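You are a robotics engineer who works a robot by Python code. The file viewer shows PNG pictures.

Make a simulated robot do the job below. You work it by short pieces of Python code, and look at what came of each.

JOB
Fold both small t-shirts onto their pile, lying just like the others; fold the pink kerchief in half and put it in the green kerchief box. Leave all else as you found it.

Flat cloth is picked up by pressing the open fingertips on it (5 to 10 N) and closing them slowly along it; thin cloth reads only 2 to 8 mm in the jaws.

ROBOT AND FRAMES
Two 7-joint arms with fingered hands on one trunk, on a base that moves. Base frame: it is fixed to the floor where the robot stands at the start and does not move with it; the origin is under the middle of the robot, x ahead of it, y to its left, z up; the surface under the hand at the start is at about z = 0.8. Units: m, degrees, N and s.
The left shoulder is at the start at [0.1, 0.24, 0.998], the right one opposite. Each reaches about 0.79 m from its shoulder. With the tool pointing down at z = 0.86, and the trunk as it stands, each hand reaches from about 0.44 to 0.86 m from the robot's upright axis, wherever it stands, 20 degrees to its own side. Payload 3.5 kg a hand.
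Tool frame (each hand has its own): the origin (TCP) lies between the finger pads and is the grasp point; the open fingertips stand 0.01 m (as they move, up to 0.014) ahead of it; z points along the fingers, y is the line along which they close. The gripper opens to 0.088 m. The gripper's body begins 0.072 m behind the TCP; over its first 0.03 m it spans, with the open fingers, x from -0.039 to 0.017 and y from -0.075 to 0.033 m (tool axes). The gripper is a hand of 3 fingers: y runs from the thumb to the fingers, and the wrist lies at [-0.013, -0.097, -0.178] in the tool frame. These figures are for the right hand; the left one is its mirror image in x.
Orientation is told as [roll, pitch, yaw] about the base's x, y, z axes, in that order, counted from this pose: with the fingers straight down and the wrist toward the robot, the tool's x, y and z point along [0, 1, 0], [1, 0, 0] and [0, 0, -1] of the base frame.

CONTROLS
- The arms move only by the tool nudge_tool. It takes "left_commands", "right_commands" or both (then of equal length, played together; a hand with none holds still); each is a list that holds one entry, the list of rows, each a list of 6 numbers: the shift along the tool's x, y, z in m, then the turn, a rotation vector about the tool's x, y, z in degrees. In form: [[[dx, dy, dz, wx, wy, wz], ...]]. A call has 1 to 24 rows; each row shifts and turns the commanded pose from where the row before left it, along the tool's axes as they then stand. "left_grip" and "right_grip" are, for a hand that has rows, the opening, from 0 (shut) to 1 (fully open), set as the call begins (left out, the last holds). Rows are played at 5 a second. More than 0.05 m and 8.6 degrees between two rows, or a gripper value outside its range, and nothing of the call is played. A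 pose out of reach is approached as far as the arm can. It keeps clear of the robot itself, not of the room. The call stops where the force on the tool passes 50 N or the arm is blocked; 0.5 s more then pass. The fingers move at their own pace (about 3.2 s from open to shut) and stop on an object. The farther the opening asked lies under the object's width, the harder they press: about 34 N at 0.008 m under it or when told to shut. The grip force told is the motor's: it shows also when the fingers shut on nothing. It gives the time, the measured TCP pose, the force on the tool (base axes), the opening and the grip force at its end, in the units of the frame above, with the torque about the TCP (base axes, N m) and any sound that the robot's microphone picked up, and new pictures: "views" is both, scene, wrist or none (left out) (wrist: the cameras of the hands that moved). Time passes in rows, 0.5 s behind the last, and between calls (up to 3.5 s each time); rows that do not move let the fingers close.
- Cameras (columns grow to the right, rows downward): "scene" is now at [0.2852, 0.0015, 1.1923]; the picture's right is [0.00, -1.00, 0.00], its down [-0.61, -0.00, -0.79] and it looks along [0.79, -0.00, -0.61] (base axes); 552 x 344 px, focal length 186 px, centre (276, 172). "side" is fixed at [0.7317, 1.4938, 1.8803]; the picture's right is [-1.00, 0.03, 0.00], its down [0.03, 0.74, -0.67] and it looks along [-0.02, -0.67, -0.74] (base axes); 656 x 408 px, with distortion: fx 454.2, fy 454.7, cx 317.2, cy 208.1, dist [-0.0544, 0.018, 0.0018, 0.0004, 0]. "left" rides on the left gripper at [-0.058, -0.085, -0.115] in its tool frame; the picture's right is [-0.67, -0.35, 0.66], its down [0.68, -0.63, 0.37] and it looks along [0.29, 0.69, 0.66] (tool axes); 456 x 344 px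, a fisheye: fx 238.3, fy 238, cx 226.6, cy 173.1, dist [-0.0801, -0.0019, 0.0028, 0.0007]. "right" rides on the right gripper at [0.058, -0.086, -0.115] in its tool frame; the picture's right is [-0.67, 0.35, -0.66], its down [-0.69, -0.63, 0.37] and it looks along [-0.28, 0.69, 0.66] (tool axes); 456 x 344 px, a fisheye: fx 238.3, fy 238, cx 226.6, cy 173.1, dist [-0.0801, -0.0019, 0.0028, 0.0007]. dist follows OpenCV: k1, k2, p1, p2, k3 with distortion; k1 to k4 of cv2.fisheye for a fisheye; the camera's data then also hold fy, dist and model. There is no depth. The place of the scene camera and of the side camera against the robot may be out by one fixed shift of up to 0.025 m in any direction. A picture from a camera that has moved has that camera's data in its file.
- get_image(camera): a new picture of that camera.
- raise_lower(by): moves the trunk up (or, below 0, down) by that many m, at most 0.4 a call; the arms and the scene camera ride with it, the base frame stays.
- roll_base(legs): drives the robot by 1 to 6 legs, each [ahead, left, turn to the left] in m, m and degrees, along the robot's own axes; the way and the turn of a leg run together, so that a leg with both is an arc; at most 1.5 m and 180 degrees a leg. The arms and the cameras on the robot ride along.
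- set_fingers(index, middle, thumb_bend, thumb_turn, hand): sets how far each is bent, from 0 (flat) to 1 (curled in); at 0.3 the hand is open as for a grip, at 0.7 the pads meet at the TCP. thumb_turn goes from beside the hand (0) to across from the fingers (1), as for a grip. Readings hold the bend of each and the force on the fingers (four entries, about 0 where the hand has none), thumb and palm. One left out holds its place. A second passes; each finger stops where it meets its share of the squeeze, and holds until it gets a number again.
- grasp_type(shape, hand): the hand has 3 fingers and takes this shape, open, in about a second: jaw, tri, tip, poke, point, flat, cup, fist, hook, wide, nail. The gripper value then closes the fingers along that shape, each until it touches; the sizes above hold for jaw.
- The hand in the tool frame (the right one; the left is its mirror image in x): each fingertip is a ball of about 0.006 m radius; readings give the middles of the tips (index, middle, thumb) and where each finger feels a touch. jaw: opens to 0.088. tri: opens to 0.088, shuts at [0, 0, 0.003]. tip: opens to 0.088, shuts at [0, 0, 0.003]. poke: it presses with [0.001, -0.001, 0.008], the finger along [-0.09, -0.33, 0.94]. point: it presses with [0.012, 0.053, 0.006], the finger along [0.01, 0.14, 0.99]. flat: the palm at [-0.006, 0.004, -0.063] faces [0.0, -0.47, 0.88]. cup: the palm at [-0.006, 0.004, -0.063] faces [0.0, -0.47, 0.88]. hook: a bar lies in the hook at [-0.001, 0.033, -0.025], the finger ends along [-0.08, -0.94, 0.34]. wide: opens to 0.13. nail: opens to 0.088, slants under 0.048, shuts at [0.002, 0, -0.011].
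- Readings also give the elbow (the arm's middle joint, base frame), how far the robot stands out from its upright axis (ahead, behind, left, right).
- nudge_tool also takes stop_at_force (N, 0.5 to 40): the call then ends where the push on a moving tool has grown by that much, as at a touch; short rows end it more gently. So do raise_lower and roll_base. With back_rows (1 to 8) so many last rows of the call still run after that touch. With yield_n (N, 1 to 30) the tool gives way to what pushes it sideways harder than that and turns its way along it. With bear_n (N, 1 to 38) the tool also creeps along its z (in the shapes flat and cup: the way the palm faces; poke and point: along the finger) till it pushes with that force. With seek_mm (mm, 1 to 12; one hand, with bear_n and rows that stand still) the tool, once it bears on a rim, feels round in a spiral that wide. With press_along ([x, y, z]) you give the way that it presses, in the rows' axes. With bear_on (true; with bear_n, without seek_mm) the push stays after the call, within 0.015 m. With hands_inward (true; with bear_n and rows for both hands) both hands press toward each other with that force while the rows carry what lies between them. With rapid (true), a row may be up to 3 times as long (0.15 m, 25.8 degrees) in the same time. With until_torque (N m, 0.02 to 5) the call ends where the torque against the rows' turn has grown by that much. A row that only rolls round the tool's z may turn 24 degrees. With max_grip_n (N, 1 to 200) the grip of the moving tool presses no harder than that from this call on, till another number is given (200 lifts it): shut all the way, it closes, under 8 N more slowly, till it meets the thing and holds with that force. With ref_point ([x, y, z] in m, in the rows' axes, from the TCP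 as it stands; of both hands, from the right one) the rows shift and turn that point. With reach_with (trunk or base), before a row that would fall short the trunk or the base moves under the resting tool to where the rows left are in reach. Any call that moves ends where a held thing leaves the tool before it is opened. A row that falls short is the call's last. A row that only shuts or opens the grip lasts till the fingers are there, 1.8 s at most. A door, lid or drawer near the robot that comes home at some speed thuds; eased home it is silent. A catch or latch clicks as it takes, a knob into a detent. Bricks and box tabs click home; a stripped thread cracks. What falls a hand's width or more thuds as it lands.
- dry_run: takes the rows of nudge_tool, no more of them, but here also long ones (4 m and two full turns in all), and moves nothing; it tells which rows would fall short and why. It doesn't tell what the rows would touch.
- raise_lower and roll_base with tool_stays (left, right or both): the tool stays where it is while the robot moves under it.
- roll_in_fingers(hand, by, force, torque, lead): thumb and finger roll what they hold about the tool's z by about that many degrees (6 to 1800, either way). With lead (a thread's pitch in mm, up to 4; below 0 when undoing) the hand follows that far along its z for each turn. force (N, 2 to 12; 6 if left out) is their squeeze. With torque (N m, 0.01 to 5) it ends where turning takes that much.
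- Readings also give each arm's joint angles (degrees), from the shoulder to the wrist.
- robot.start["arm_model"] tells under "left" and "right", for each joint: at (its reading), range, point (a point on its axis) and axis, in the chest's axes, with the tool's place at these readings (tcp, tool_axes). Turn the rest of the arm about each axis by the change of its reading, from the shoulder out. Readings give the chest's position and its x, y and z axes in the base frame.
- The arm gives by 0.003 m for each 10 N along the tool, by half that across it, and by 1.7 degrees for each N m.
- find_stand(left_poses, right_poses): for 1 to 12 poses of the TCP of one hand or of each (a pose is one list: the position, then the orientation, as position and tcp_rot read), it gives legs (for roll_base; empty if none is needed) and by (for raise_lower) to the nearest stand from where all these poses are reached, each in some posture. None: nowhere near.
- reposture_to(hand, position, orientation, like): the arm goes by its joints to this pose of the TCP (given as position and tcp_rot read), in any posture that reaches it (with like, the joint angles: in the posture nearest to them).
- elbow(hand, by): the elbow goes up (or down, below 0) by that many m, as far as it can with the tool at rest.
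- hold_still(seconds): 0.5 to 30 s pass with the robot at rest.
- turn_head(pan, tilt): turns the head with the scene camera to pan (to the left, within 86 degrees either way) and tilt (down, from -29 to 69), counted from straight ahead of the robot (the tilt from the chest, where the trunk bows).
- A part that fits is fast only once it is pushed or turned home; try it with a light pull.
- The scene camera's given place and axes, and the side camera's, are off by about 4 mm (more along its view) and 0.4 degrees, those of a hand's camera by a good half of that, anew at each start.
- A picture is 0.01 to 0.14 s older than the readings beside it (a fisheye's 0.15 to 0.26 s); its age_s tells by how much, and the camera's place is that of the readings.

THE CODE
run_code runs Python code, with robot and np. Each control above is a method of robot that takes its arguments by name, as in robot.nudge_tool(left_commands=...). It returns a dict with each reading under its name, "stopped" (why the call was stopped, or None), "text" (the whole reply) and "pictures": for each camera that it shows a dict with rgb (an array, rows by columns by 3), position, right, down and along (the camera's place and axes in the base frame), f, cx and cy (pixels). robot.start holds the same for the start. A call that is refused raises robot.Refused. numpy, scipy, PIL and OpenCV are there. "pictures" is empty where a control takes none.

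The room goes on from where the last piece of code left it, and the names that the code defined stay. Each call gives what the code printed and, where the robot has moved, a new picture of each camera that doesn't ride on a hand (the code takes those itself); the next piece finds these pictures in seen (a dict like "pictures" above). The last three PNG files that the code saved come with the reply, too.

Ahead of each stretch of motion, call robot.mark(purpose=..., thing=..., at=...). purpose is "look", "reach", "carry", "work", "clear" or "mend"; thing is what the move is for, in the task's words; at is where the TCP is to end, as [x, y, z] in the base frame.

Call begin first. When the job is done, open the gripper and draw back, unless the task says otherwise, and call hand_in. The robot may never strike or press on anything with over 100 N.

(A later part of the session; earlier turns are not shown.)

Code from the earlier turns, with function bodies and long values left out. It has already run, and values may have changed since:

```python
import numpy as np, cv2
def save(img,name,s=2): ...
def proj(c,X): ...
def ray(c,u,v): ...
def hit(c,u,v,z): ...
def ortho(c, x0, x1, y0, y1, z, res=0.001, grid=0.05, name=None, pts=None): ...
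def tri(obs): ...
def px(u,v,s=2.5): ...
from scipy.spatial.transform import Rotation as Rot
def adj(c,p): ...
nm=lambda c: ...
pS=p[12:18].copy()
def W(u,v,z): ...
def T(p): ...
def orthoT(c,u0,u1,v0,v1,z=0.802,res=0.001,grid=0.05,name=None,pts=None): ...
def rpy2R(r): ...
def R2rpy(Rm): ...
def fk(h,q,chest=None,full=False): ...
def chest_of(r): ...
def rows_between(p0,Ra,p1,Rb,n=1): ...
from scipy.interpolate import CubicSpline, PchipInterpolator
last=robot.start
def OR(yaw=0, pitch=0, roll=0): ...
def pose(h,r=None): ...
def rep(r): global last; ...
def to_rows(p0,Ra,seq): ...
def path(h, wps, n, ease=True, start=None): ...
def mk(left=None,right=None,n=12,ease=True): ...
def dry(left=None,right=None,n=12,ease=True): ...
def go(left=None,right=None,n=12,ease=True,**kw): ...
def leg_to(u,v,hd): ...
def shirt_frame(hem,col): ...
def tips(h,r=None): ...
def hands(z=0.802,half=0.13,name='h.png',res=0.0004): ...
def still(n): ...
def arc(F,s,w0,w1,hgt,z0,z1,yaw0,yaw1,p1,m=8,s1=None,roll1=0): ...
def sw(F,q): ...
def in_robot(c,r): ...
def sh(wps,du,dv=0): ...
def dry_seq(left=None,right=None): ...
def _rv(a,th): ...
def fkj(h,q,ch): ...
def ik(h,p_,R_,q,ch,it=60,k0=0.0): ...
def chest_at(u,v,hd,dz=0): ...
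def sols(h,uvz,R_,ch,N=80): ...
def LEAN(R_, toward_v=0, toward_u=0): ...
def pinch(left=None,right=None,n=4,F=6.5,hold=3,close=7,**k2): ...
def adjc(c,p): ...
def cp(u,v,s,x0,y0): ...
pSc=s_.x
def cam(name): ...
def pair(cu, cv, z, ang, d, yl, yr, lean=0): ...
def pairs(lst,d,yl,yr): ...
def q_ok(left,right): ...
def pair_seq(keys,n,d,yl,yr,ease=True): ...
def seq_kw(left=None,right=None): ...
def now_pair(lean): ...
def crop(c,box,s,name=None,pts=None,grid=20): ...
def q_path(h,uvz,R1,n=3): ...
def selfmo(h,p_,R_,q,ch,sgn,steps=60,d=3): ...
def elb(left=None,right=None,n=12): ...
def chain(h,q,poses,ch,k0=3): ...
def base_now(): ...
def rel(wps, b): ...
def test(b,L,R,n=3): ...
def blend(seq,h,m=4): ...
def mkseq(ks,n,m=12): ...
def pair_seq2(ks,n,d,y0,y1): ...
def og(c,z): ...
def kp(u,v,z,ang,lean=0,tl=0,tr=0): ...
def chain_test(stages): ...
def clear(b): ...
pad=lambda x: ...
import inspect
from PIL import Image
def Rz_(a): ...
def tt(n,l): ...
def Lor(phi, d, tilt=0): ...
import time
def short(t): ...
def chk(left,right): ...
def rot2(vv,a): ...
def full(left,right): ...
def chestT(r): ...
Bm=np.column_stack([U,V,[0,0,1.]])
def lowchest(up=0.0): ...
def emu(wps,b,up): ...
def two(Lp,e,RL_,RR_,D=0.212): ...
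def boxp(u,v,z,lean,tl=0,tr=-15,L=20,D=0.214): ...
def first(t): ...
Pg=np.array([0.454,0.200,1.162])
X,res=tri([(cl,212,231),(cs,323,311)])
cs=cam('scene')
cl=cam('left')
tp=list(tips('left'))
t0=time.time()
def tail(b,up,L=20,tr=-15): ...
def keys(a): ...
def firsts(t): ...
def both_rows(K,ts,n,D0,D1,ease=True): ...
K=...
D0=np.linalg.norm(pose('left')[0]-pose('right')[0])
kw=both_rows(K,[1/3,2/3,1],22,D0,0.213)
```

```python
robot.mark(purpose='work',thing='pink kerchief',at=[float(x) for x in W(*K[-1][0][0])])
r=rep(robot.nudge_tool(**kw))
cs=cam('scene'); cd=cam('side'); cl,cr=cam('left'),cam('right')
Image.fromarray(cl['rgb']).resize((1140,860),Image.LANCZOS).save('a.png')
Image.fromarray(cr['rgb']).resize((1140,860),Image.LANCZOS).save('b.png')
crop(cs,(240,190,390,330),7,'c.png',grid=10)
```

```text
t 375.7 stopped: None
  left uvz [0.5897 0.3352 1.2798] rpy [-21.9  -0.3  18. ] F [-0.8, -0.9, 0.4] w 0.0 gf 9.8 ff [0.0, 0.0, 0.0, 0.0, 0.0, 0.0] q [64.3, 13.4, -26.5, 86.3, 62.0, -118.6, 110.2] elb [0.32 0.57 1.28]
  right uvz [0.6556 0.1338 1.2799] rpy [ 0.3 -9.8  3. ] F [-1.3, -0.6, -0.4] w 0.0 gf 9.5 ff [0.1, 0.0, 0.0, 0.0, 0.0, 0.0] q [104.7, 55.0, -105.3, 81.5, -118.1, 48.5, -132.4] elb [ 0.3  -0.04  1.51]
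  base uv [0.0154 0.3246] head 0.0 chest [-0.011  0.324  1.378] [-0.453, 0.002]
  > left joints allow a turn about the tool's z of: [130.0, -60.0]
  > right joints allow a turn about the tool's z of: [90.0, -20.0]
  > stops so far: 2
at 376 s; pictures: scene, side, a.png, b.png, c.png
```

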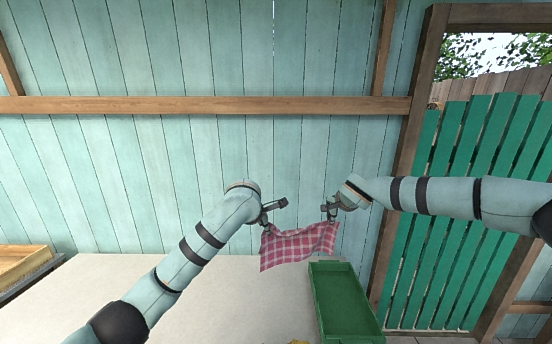

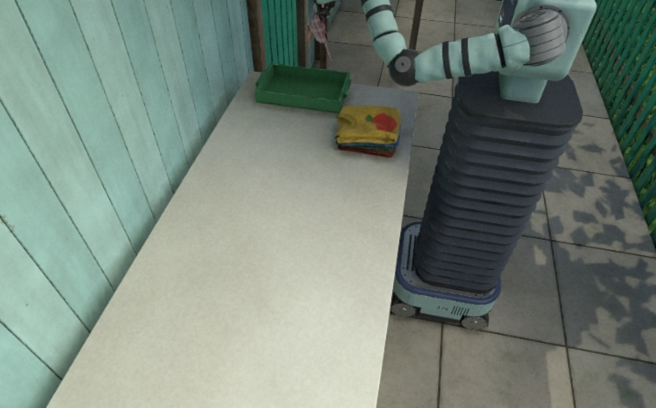

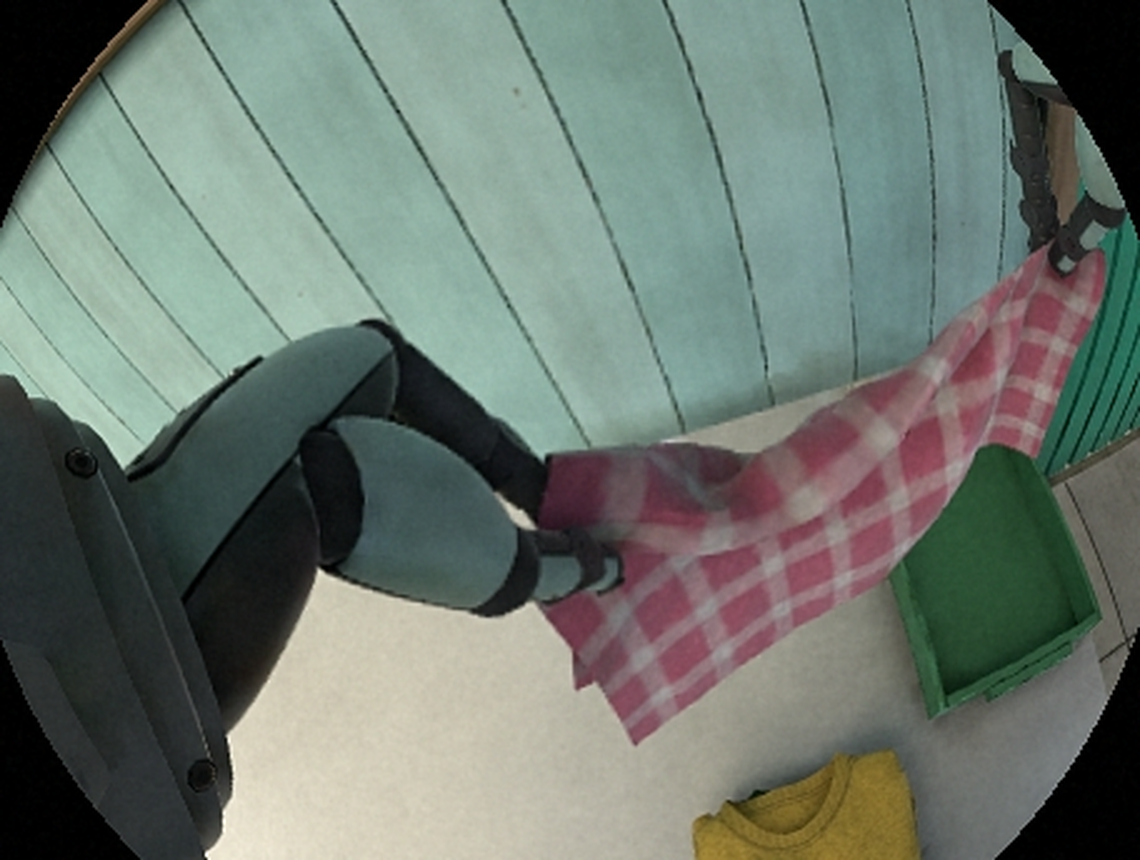

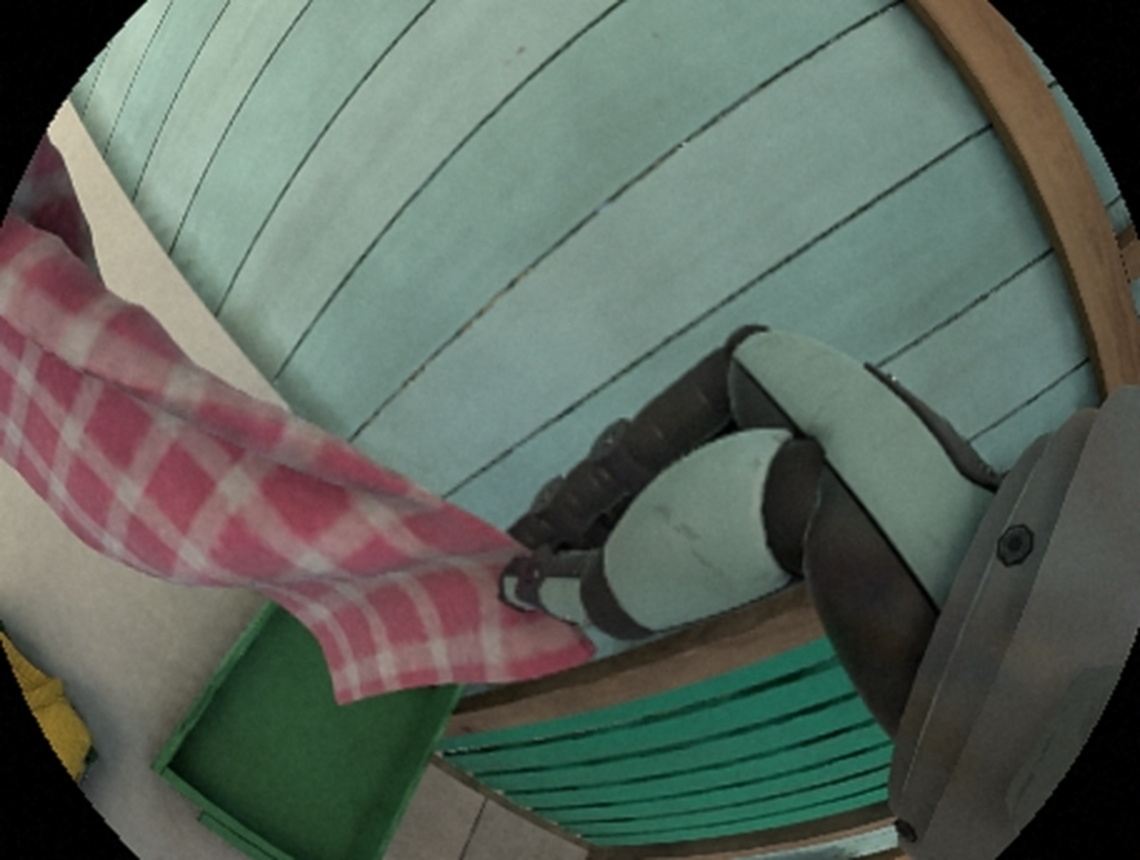

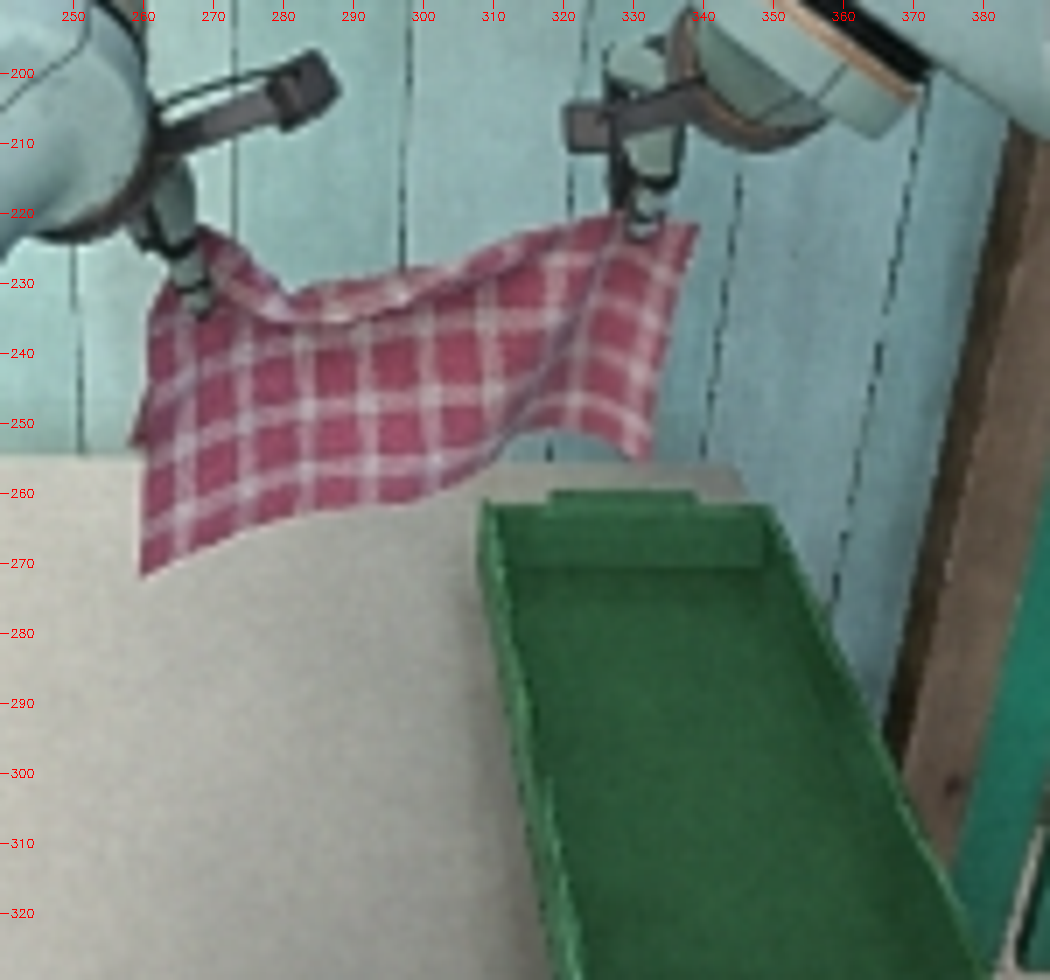

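```python
for n_,a,b_ in[('nl',(254,297),(260,272)),('fl',(230,275),(258.5,253)),('loop top',(219,182),(268,222))]:
    X,res=tri([(cl,*a),(cs,*b_)]); print(n_,T(X).round(3),np.round(res,1).tolist())
X,res=tri([(cr,136,281),(cs,332,255.5)]); print('nr',T(X).round(3),np.round(res,1).tolist())
def lowchest(up=0.0):
    ups=[0,0.2,0.246,0.356]; pit=PchipInterpolator(ups,[19.4,4.05,2.16,0.14])(up); x=PchipInterpolator(ups,[0.073,-0.007,-0.016,-0.027])(up); z=np.interp(up,ups,[1.005,1.221,1.268,1.378])
    u0,v0,h0=base_now(); Rh=Bm@Rz_(h0); return W(u0,v0,0)+Rh@np.array([x,0,z]),Rh@Rot.from_euler('y',pit,degrees=True).as_matrix()
def bp(u,v,z,pl,pr,L=10,tl=0,tr=-15,D=0.216):
    return ((u-D/2,v,z),Rz_(90)@LEAN(LEAN(OR(tl),0,pl),L)),((u+D/2,v,z),Rz_(90)@LEAN(OR(tr),0,pr))
def lay(uc=0.742,tr=-15,p=40,pr=10): return [bp(uc,0.165,0.99,0,-12,20,tr=tr),bp(uc,0.16,0.935,5,-12,18,tr=tr),bp(uc,0.08,0.89,p*0.55,-3,14,tr=tr),bp(uc,-0.015,0.82,p,pr,10,tr=tr)]
for b in[(0.36,-0.48,68),(0.40,-0.45,72),(0.45,-0.45,78),(0.52,-0.45,82),(0.44,-0.42,74)]:
    for up in(0.0,0.06,0.12):
        ks=lay(); print(b,np.round(clear(b),2),up,firsts(full(emu([k[0] for k in ks],b,up),emu([k[1] for k in ks],b,up))))
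```

```text
nl [0.558 0.361 1.156] [[0.5, -0.0], [-0.2, -0.1]]
fl [0.571 0.365 1.215] [[1.0, 0.1], [-0.3, -0.1]]
loop top [0.603 0.337 1.302] [[1.7, 0.7], [-0.3, -0.2]]
nr [0.635 0.12  1.149] [[-1.5, -1.3], [0.6, -0.0]]
(0.36, -0.48, 68) [0.14 0.13] 0.0 every row is in reach
(0.36, -0.48, 68) [0.14 0.13] 0.06 every row is in reach
(0.36, -0.48, 68) [0.14 0.13] 0.12 right row 1, 2 (row 1: joint 7 at its end; short by 0.006 m and 1.0 degrees; another 
(0.4, -0.45, 72) [0.12 0.1 ] 0.0 every row is in reach
(0.4, -0.45, 72) [0.12 0.1 ] 0.06 every row is in reach
(0.4, -0.45, 72) [0.12 0.1 ] 0.12 every row is in reach
(0.45, -0.45, 78) [0.13 0.11] 0.0 every row is in reach
(0.45, -0.45, 78) [0.13 0.11] 0.06 every row is in reach
(0.45, -0.45, 78) [0.13 0.11] 0.12 every row is in reach
(0.52, -0.45, 82) [0.14 0.13] 0.0 every row is in reach
(0.52, -0.45, 82) [0.14 0.13] 0.06 every row is in reach
(0.52, -0.45, 82) [0.14 0.13] 0.12 every row is in reach
(0.44, -0.42, 74) [0.09 0.07] 0.0 every row is in reach
(0.44, -0.42, 74) [0.09 0.07] 0.06 every row is in reach
(0.44, -0.42, 74) [0.09 0.07] 0.12 every row is in reach
at 376 s; pictures: scene, side
```

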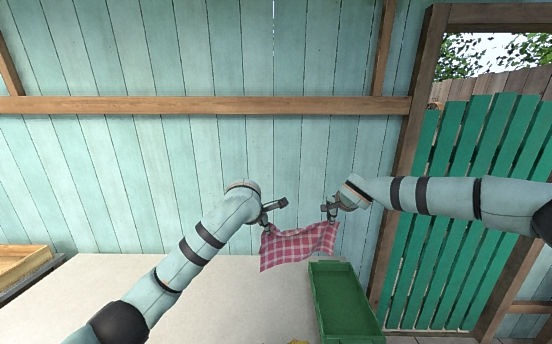

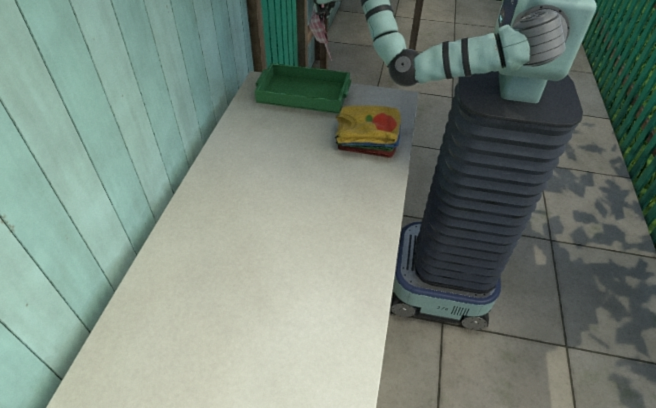

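```python
def legs_for(pts):
    cur=base_now(); out=[]; mins=[]
    for p_ in pts:
        d_=Rz_(-cur[2])@np.array([p_[0]-cur[0],p_[1]-cur[1],0]); th=p_[2]-cur[2]; out.append([float(d_[0]),float(d_[1]),float(th)])
        m1=[];m2=[]
        for s in np.linspace(0,1,21):
            # straight chord
            m1.append(min(clear((cur[0]+s*(p_[0]-cur[0]),cur[1]+s*(p_[1]-cur[1]),cur[2]+s*th))))
            # true arc to the same end
            a=np.radians(th); f=(np.sin(s*a/2)/np.sin(a/2)) if abs(a)>1e-6 else s; q=Rz_(cur[2]+(s-1)*th/2)@d_*f
            m2.append(min(clear((cur[0]+q[0],cur[1]+q[1],cur[2]+s*th))))
        mins.append((round(min(m1),3),round(min(m2),3))); cur=p_
    return out,mins
print(base_now(),clear(base_now()))
for pts in([(-0.04,-0.30,25),(0.40,-0.45,72)],[(-0.02,-0.36,25),(0.40,-0.45,72)],[(-0.06,-0.36,30),(0.40,-0.45,72)],[(-0.04,-0.40,20),(0.40,-0.45,72)],[(-0.08,-0.40,30),(0.40,-0.46,72)]):
    print(pts,legs_for(pts))
```

```text
(np.float64(0.01542556976075869), np.float64(0.32455124679710595), 0.0) (np.float64(0.037), np.float64(0.096))
[(-0.04, -0.3, 25), (0.4, -0.45, 72)] ([[-0.05542556976075869, -0.6245512467971059, 25.0], [0.3353826870350211, -0.3218982032214053, 47.0]], [(np.float64(0.019), np.float64(0.037)), (np.float64(0.058), np.float64(0.101))])
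[(-0.02, -0.36, 25), (0.4, -0.45, 72)] ([[-0.03542556976075869, -0.684551246797106, 25.0], [0.3426136269987301, -0.2590673707643923, 47.0]], [(np.float64(0.016), np.float64(0.037)), (np.float64(0.075), np.float64(0.101))])
[(-0.06, -0.36, 30), (0.4, -0.45, 72)] ([[-0.07542556976075869, -0.684551246797106, 30.0], [0.3533716857408418, -0.3079422863405995, 42.0]], [(np.float64(0.022), np.float64(0.037)), (np.float64(0.084), np.float64(0.101))])
[(-0.04, -0.4, 20), (0.4, -0.45, 72)] ([[-0.05542556976075869, -0.724551246797106, 20.0], [0.39636374597951624, -0.1974734941025896, 52.0]], [(np.float64(0.025), np.float64(0.037)), (np.float64(0.087), np.float64(0.101))])
[(-0.08, -0.4, 30), (0.4, -0.46, 72)] ([[-0.0954255697607587, -0.724551246797106, 30.0], [0.38569219381653064, -0.29196152422706634, 42.0]], [(np.float64(0.026), np.float64(0.037)), (np.float64(0.104), np.float64(0.111))])
at 376 s; pictures: none, as the robot has not moved
```

```python
def twist_legs(pts):
    cur=base_now(); out=[]
    for p_ in pts:
        th=p_[2]-cur[2]; k=np.sinc(np.radians(th)/2/np.pi); d_=Rz_(-(cur[2]+th/2))@np.array([p_[0]-cur[0],p_[1]-cur[1],0])/k
        out.append([float(d_[0]),float(d_[1]),float(th)]); cur=p_
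    return out
legs=twist_legs([(-0.04,-0.30,25),(0.40,-0.45,72)]); print(legs,leg_to(-0.04,-0.30,25))
robot.mark(purpose='carry',thing='pink kerchief',at=[float(x) for x in W(0.634,-0.015,0.82)])
r=rep(robot.roll_base(legs=legs))
```

```text
[[-0.19079935796963604, -0.6025188664876049, 25.0], [0.18433444113017414, -0.44120003560239746, 47.0]] [-0.19079935796963604, -0.6025188664876049, 25.0]
t 382.6 stopped: None
  left uvz [0.5756 0.1047 1.2796] rpy [-21.8  -0.3  90.4] F [-0.2, -0.9, 1.5] w 0.0 gf 10.0 ff [0.0, 0.0, 0.0, 0.0, 0.1, 0.0] q [64.3, 13.4, -26.5, 86.3, 62.0, -118.6, 110.1] elb [ 0.27 -0.08  1.28]
  right uvz [0.7873 0.1068 1.2792] rpy [ 0.3 -9.8 75.4] F [0.2, 0.4, -0.5] w 0.0 gf 9.1 ff [0.0, 0.1, 0.1, 0.1, 0.0, 0.0] q [104.7, 55.0, -105.3, 81.5, -118.1, 48.5, -132.4] elb [ 0.85 -0.29  1.51]
  base uv [ 0.4092 -0.4473] head 72.7 chest [ 0.405 -0.471  1.378] [-0.453, 0.002]
  > stops so far: 2
at 383 s; pictures: scene, side
```

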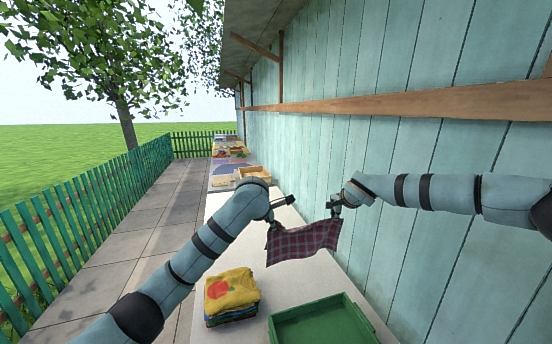

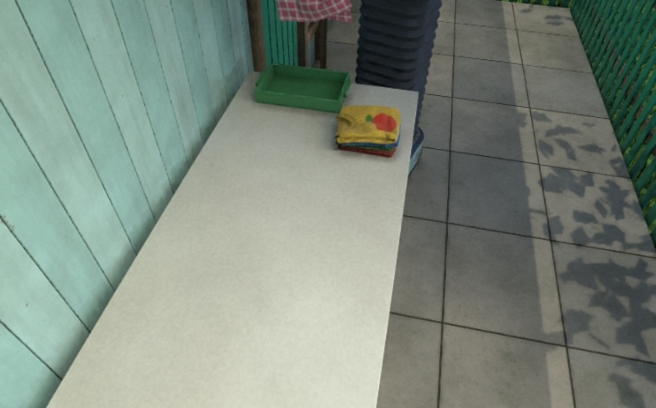

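```python
r=rep(robot.raise_lower(by=-0.265))
cs=cam('scene'); cd=cam('side'); cl,cr=cam('left'),cam('right')
Image.fromarray(cl['rgb']).resize((1140,860),Image.LANCZOS).save('a.png')
Image.fromarray(cr['rgb']).resize((1140,860),Image.LANCZOS).save('b.png')
crop(cs,(220,150,450,344),5,'c.png',grid=10)
```

```text
t 386.7 stopped: None
  left uvz [0.5733 0.1029 1.0172] rpy [-22.   -0.3  90.6] F [3.3, -1.5, 1.1] w 0.0 gf 10.2 ff [0.0, 0.0, 0.0, 0.0, 0.1, 0.0] q [65.0, -12.4, -0.3, 101.2, 41.1, -141.6, 96.8] elb [ 0.39 -0.12  0.94]
  right uvz [0.7853 0.1052 1.0175] rpy [  0.4 -10.   75.4] F [1.0, 0.0, -0.7] w 0.0 gf 9.6 ff [0.0, 0.1, 0.0, 0.1, 0.0, 0.0] q [112.1, 68.2, -95.7, 99.5, -131.3, 61.1, -129.1] elb [ 0.9  -0.27  1.22]
  base uv [ 0.4092 -0.4473] head 72.7 chest [ 0.42  -0.419  1.109] [-0.188, 0.267]
  > stops so far: 2
at 388 s; pictures: scene, side, a.png, b.png, c.png
```

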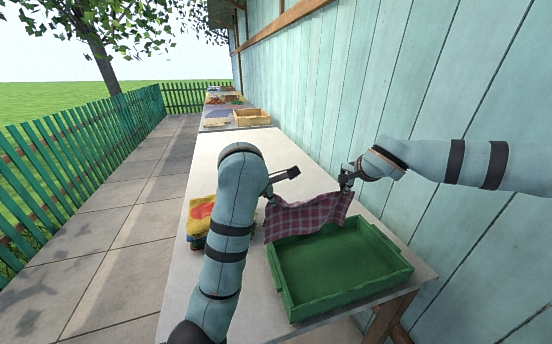

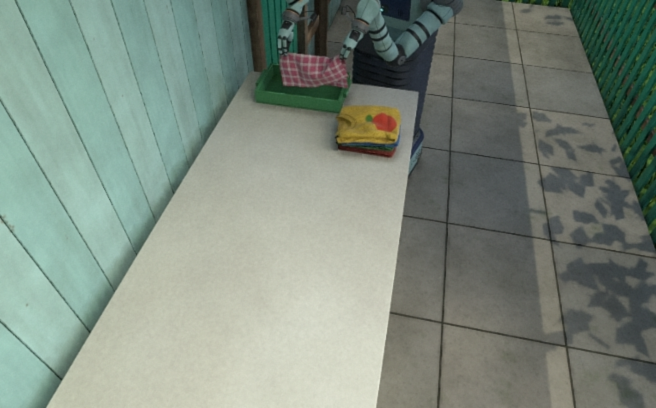

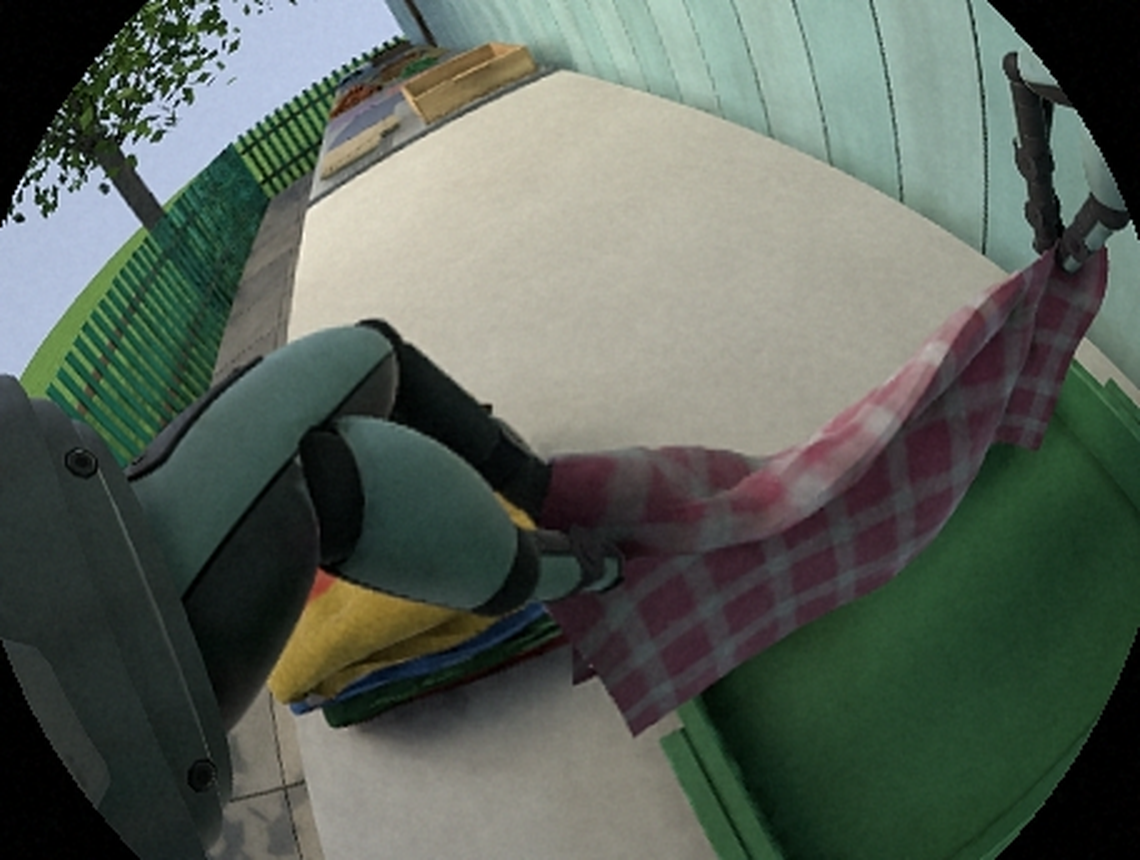

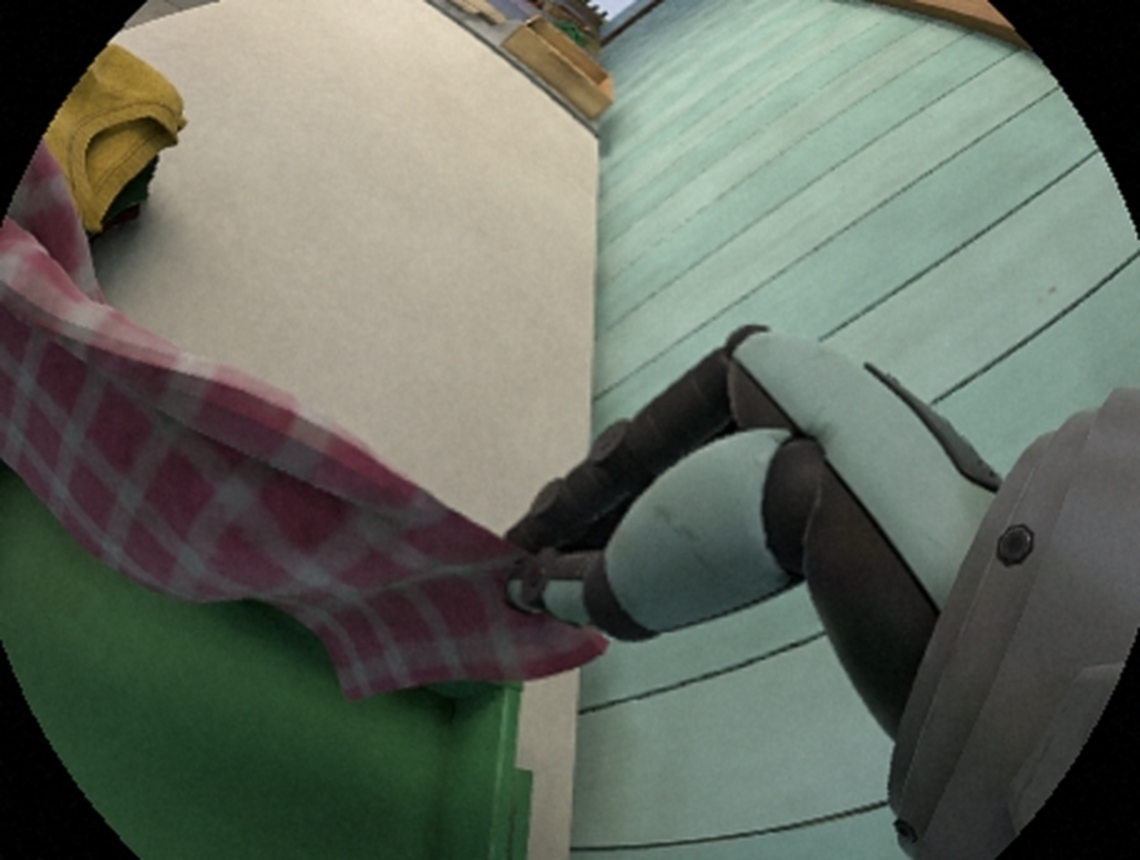

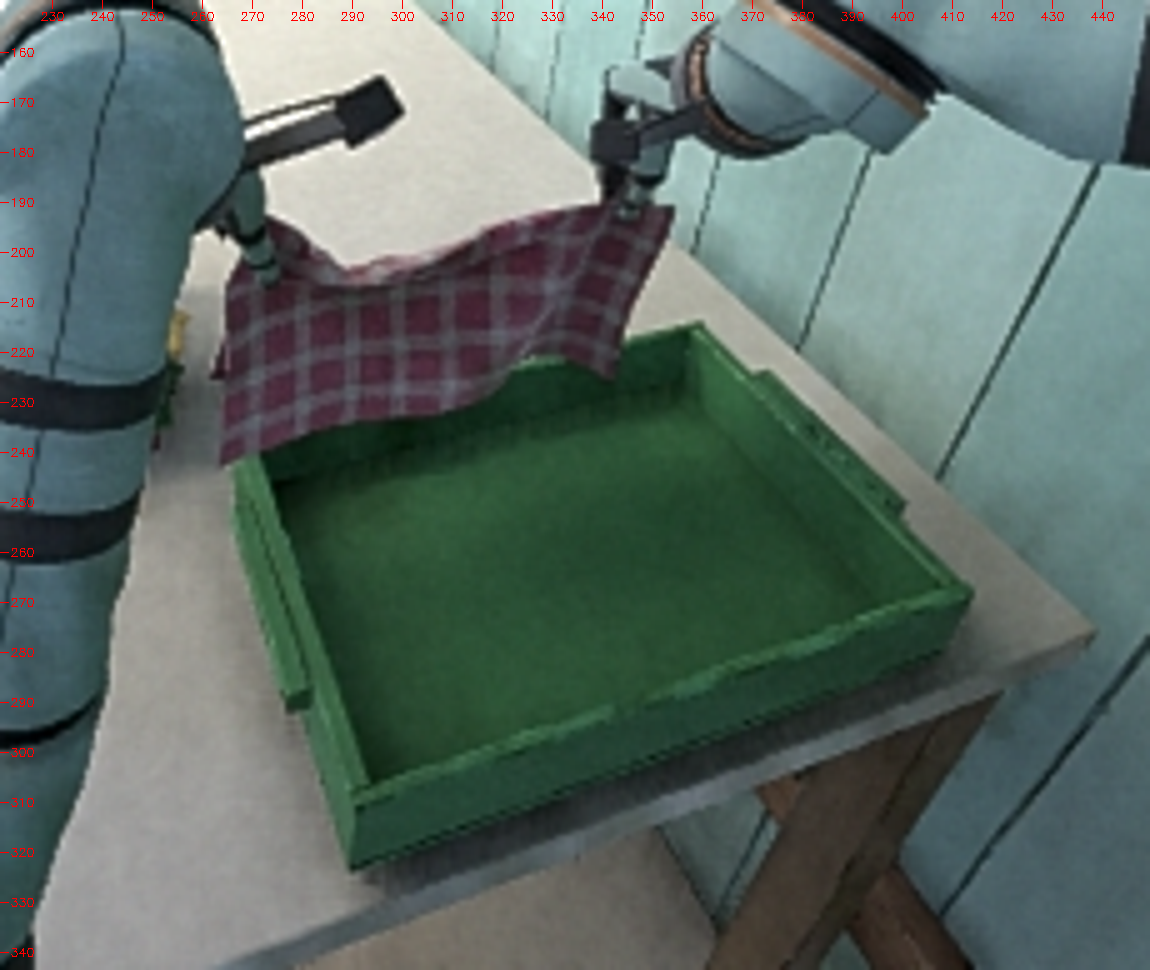

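```python
for n_,p_ in[('outer near-left',(290.5,310)),('outer near-right',(414,268)),('outer far-right',(360,214)),('inner near-left',(294,306.5)),('inner near-right',(409,267)),('inner far-right',(357.5,216)),('inner left',(272,241)),('inner far mid',(325,223.5))]:
    print(n_,T(hit(cs,*p_,0.858)).round(3))
for n_,p_ in[('bottom near-left',(290,323)),('bottom near-right',(408,280)),('table corner',(438.5,276))]: print(n_,T(hit(cs,*p_,0.80)).round(3))
for n_,p_ in[('floor far-left',(275,247)),('floor far-right',(357,228))]: print(n_,T(hit(cs,*p_,0.805)).round(3))
X,res=tri([(cs,360,214),(cr,209,273)]); print('far right rim',T(X).round(3),res)
X,res=tri([(cs,357,228),(cr,183,283)]); print('far right floor',T(X).round(3),res)
a=orthoT(cs,0.5,1.0,-0.15,0.25,0.858,res=0.0006,grid=0.05); b_=orthoT(cr,0.5,1.0,-0.15,0.25,0.858,res=0.0006,grid=0.05)
Image.fromarray(np.hstack([a,b_])).save('a.png')
def elbpath(h,wps,n=16):
    q=np.array(last[h+'_joint angles']); ch=chest_of(last); o=[]
    for i,(p_,R_) in enumerate(path(h,wps,n)):
        q,e,Pp_=ik(h,p_,R_,q,ch)
        if i%4==3: print(h,i,T(p_).round(3),'elbow',T(Pp_[3]).round(3),'j5',T(Pp_[4]).round(3),'j6',T(Pp_[5]).round(3),'err %.4f'%e,q.round(0))
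ks=lay(); elbpath('left',[k[0] for k in ks]); elbpath('right',[k[1] for k in ks])
print(firsts(full([k[0] for k in ks],[k[1] for k in ks])))
```

```text
outer near-left [ 0.581 -0.065  0.858]
outer near-right [ 0.928 -0.068  0.858]
outer far-right [0.929 0.148 0.858]
inner near-left [ 0.591 -0.06   0.858]
inner near-right [ 0.918 -0.061  0.858]
inner far-right [0.913 0.142 0.858]
inner left [0.592 0.125 0.858]
inner far mid [0.784 0.143 0.858]
bottom near-left [ 0.582 -0.066  0.8  ]
bottom near-right [ 0.934 -0.067  0.8  ]
table corner [ 1.028 -0.084  0.8  ]
floor far-left [0.606 0.142 0.805]
floor far-right [0.918 0.134 0.805]
far right rim [0.901 0.129 0.879] [array([-1.6,  0.7]), array([4. , 1.5])]
far right floor [0.897 0.12  0.824] [array([-1.5,  0.3]), array([2.9, 1.7])]
left 3 [0.631 0.162 0.999] elbow [ 0.374 -0.073  0.987] j5 [ 0.44  -0.017  1.029] j6 [0.557 0.065 1.161] err 0.0000 [  75.   -3.   -7.   75.   38. -117.   93.]
left 7 [0.634 0.141 0.916] elbow [ 0.373 -0.085  0.966] j5 [ 0.44  -0.022  0.992] j6 [0.567 0.08  1.098] err 0.0000 [  71.   -5.   -8.   69.   42. -116.   90.]
left 11 [0.634 0.043 0.865] elbow [ 0.398 -0.139  0.932] j5 [ 0.464 -0.074  0.957] j6 [0.578 0.045 1.06 ] err 0.0000 [  62.  -17.   -1.   74.   50. -138.   99.]
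left 15 [ 0.634 -0.015  0.82 ] elbow [ 0.404 -0.172  0.913] j5 [ 0.471 -0.106  0.928] j6 [0.587 0.025 1.013] err 0.0001 [  56.  -22.    0.   73.   55. -145.  103.]
right 3 [0.846 0.161 1.   ] elbow [ 0.892 -0.248  1.191] j5 [ 0.89  -0.152  1.185] j6 [0.831 0.031 1.155] err 0.0000 [ 105.   62.  -93.   78. -120.   49. -142.]
right 7 [0.85  0.142 0.918] elbow [ 0.901 -0.25   1.158] j5 [ 0.898 -0.156  1.137] j6 [0.837 0.019 1.078] err 0.0000 [  98.   62.  -95.   81. -127.   44. -133.]
right 11 [0.85  0.041 0.864] elbow [ 0.928 -0.295  1.163] j5 [ 0.916 -0.206  1.128] j6 [ 0.837 -0.049  1.045] err 0.0000 [  96.   72. -100.   99. -130.   50. -131.]
right 15 [ 0.85  -0.015  0.82 ] elbow [ 0.936 -0.308  1.156] j5 [ 0.921 -0.225  1.111] j6 [ 0.837 -0.08   1.012] err 0.0002 [  93.   74. -104.  104. -130.   52. -131.]
every row is in reach
at 388 s; pictures: scene, side, a.png
```

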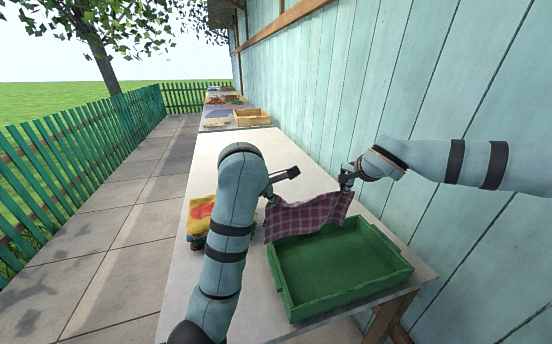

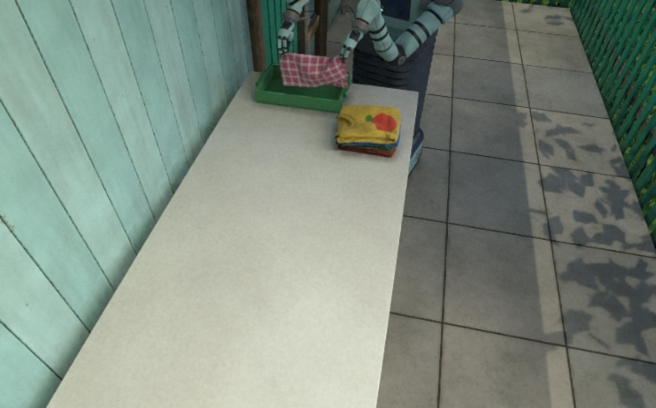

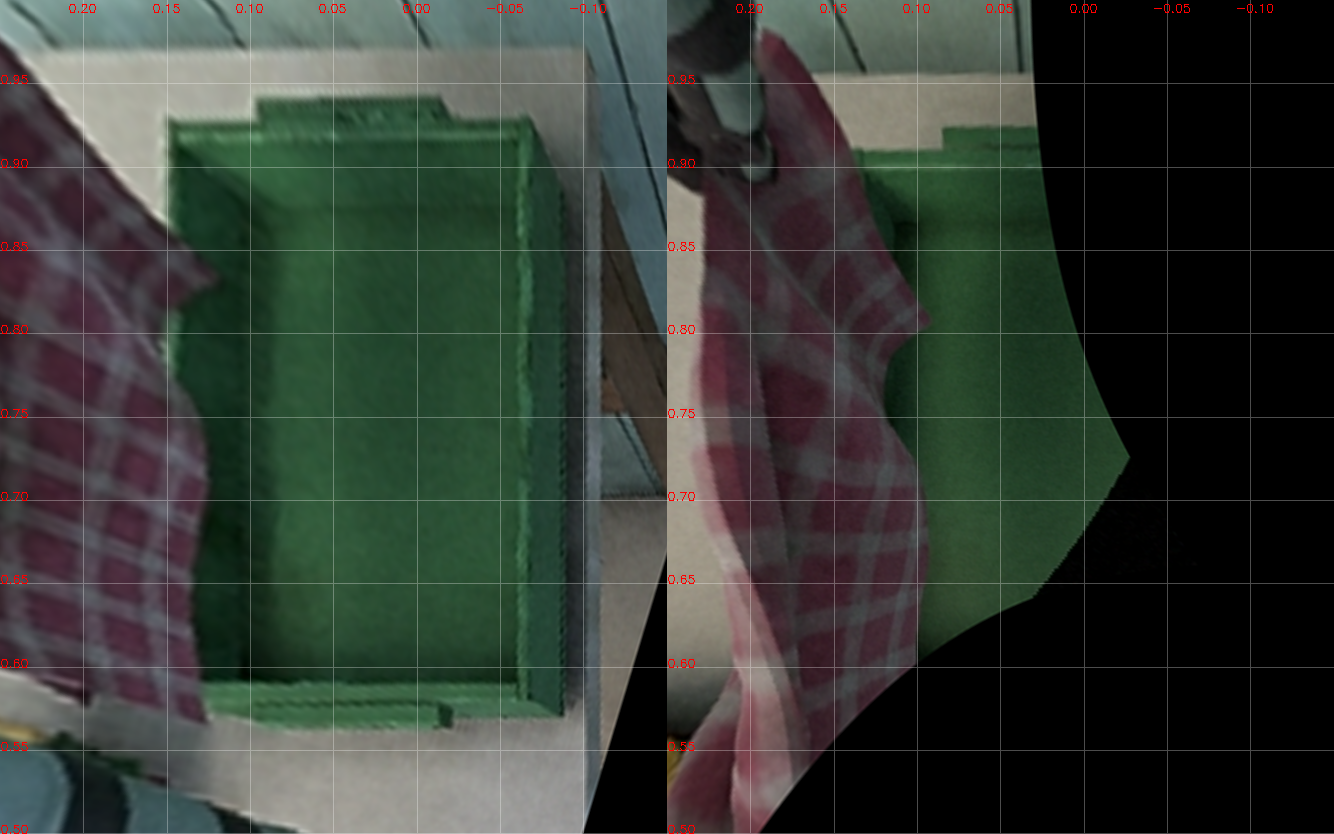

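```python
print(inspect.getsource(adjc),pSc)
raw=robot.get_image(camera='scene')['pictures']['scene']
tp=list(tips('left'))+list(tips('right'))
a=crop(cs,(250,170,370,250),6,pts=tp); b_=crop(raw,(250,170,370,250),6,pts=tp); Image.fromarray(np.vstack([a,b_])).save('b.png')
a=orthoT(cl,0.5,1.0,-0.15,0.25,0.858,res=0.0006,grid=0.05); b_=orthoT(raw,0.5,1.0,-0.15,0.25,0.858,res=0.0006,grid=0.05)
Image.fromarray(np.hstack([a,b_])).save('a.png')
```

```text
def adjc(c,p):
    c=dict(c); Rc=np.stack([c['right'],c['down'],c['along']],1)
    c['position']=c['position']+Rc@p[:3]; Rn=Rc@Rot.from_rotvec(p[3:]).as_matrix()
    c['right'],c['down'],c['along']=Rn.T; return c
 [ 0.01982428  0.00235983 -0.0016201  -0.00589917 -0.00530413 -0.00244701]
at 388 s; pictures: b.png, a.png
```

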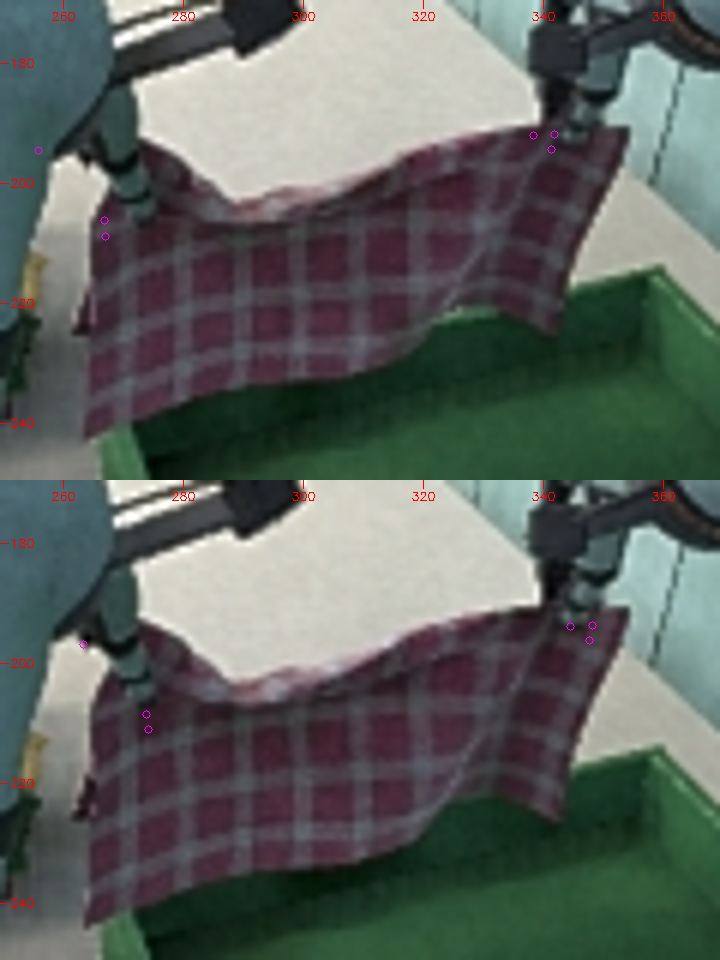

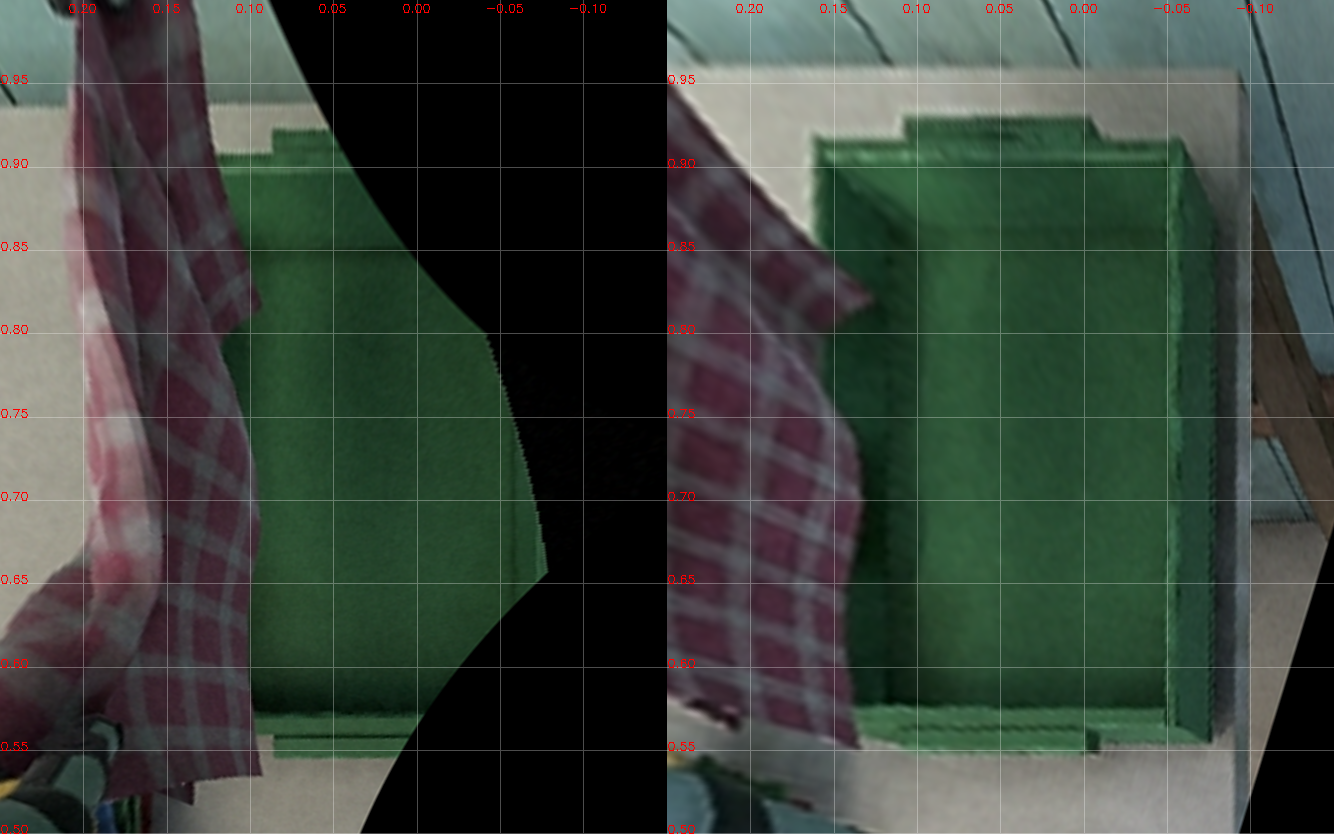

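```python
shiftW=Bm@np.array([-0.0027,-0.0198,-0.0009])
def cam(name):
    c=robot.get_image(camera=name)['pictures'][name]
    if name=='side': return adj(c,pS)
    if name=='scene':
        c=adjc(c,np.r_[0,0,0,pSc[3:]]); c['position']=c['position']+shiftW
    return c
uc=0.746; Dd=0.218
KA=[bp(uc-0.008,0.172,1.015,0,-12,24,D=Dd),bp(uc,0.183,0.962,3,-12,24,D=Dd)]
KB=[bp(uc,0.10,0.905,20,-4,22,D=Dd),bp(uc,0.025,0.853,34,6,20,D=Dd),bp(uc,-0.028,0.826,40,12,20,D=Dd)]
print(firsts(full([k[0] for k in KA+KB],[k[1] for k in KA+KB])))
elbpath('left',[k[0] for k in KA+KB]); elbpath('right',[k[1] for k in KA+KB])
kw=both_rows(KA,[0.65,1],9,np.linalg.norm(pose('left')[0]-pose('right')[0]),Dd)
t=robot.dry_run(**kw)['text']; print(firsts(t))
if t.startswith('every row'):
    robot.mark(purpose='carry',thing='pink kerchief',at=[float(x) for x in W(*KB[-1][0][0])])
    r=rep(robot.nudge_tool(**kw))
    cs=cam('scene'); cd=cam('side'); cl,cr=cam('left'),cam('right')
    Image.fromarray(np.hstack([cl['rgb'],cr['rgb']])).resize((1824,688),Image.LANCZOS).save('a.png')
    crop(cd,(230,20,390,130),7,'b.png',grid=10)
    crop(cs,(220,150,450,344),5,'c.png',grid=10,pts=list(tips('left'))+list(tips('right')))
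```

```text
every row is in reach
left 3 [0.626 0.168 1.016] elbow [ 0.371 -0.069  0.99 ] j5 [ 0.433 -0.012  1.035] j6 [0.543 0.071 1.173] err 0.0000 [  75.   -2.   -5.   76.   39. -116.   92.]
left 7 [0.637 0.148 0.93 ] elbow [ 0.366 -0.081  0.965] j5 [ 0.43  -0.016  0.993] j6 [0.55  0.091 1.103] err 0.0000 [  70.   -4.   -5.   70.   44. -112.   88.]
left 11 [0.637 0.041 0.863] elbow [ 0.383 -0.14   0.917] j5 [ 0.446 -0.073  0.943] j6 [0.555 0.05  1.048] err 0.0000 [  59.  -15.   -1.   78.   54. -132.   95.]
left 15 [ 0.637 -0.028  0.826] elbow [ 0.389 -0.19   0.891] j5 [ 0.453 -0.121  0.912] j6 [0.557 0.012 1.008] err 0.0000 [  49.  -21.   -2.   83.   57. -139.   99.]
right 3 [0.843 0.167 1.016] elbow [ 0.887 -0.244  1.196] j5 [ 0.886 -0.148  1.194] j6 [0.83  0.036 1.17 ] err 0.0000 [ 107.   61.  -93.   76. -118.   50. -144.]
right 7 [0.855 0.149 0.93 ] elbow [ 0.896 -0.244  1.163] j5 [ 0.897 -0.15   1.145] j6 [0.842 0.029 1.093] err 0.0000 [  99.   61.  -95.   77. -121.   45. -139.]
right 11 [0.855 0.041 0.863] elbow [ 0.927 -0.292  1.164] j5 [ 0.917 -0.203  1.129] j6 [ 0.842 -0.043  1.047] err 0.0000 [  96.   71. -100.   97. -126.   51. -134.]
right 15 [ 0.855 -0.028  0.826] elbow [ 0.939 -0.316  1.162] j5 [ 0.924 -0.232  1.118] j6 [ 0.842 -0.086  1.02 ] err 0.0002 [  95.   76. -104.  105. -128.   54. -134.]
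left_commands max step 0.0197 1.0
right_commands max step 0.02 0.7
every row is in reach
t 390.6 stopped: None
  left uvz [0.6382 0.1836 0.9603] rpy [-23.7   2.8  88.6] F [0.6, -0.8, 4.0] w 0.0 gf 9.6 ff [0.1, 0.0, 0.0, 0.1, 0.0, 0.0] q [77.5, 11.9, -27.7, 69.8, 54.7, -100.8, 100.0] elb [ 0.32 -0.03  1.01]
  right uvz [0.8556 0.1841 0.9592] rpy [  2.8 -11.4  74.6] F [-0.1, -1.4, 0.3] w 0.0 gf 9.2 ff [0.0, 0.0, 0.1, 0.0, 0.0, 0.0] q [100.6, 58.2, -92.8, 71.1, -119.5, 44.1, -141.9] elb [ 0.88 -0.23  1.17]
  base uv [ 0.4092 -0.4473] head 72.7 chest [ 0.42  -0.417  1.108] [-0.188, 0.267]
  > left joints allow a turn about the tool's z of: [100.0, -50.0]
  > right joints allow a turn about the tool's z of: [80.0, -10.0]
  > stops so far: 2
at 391 s; pictures: scene, side, a.png, b.png, c.png
```

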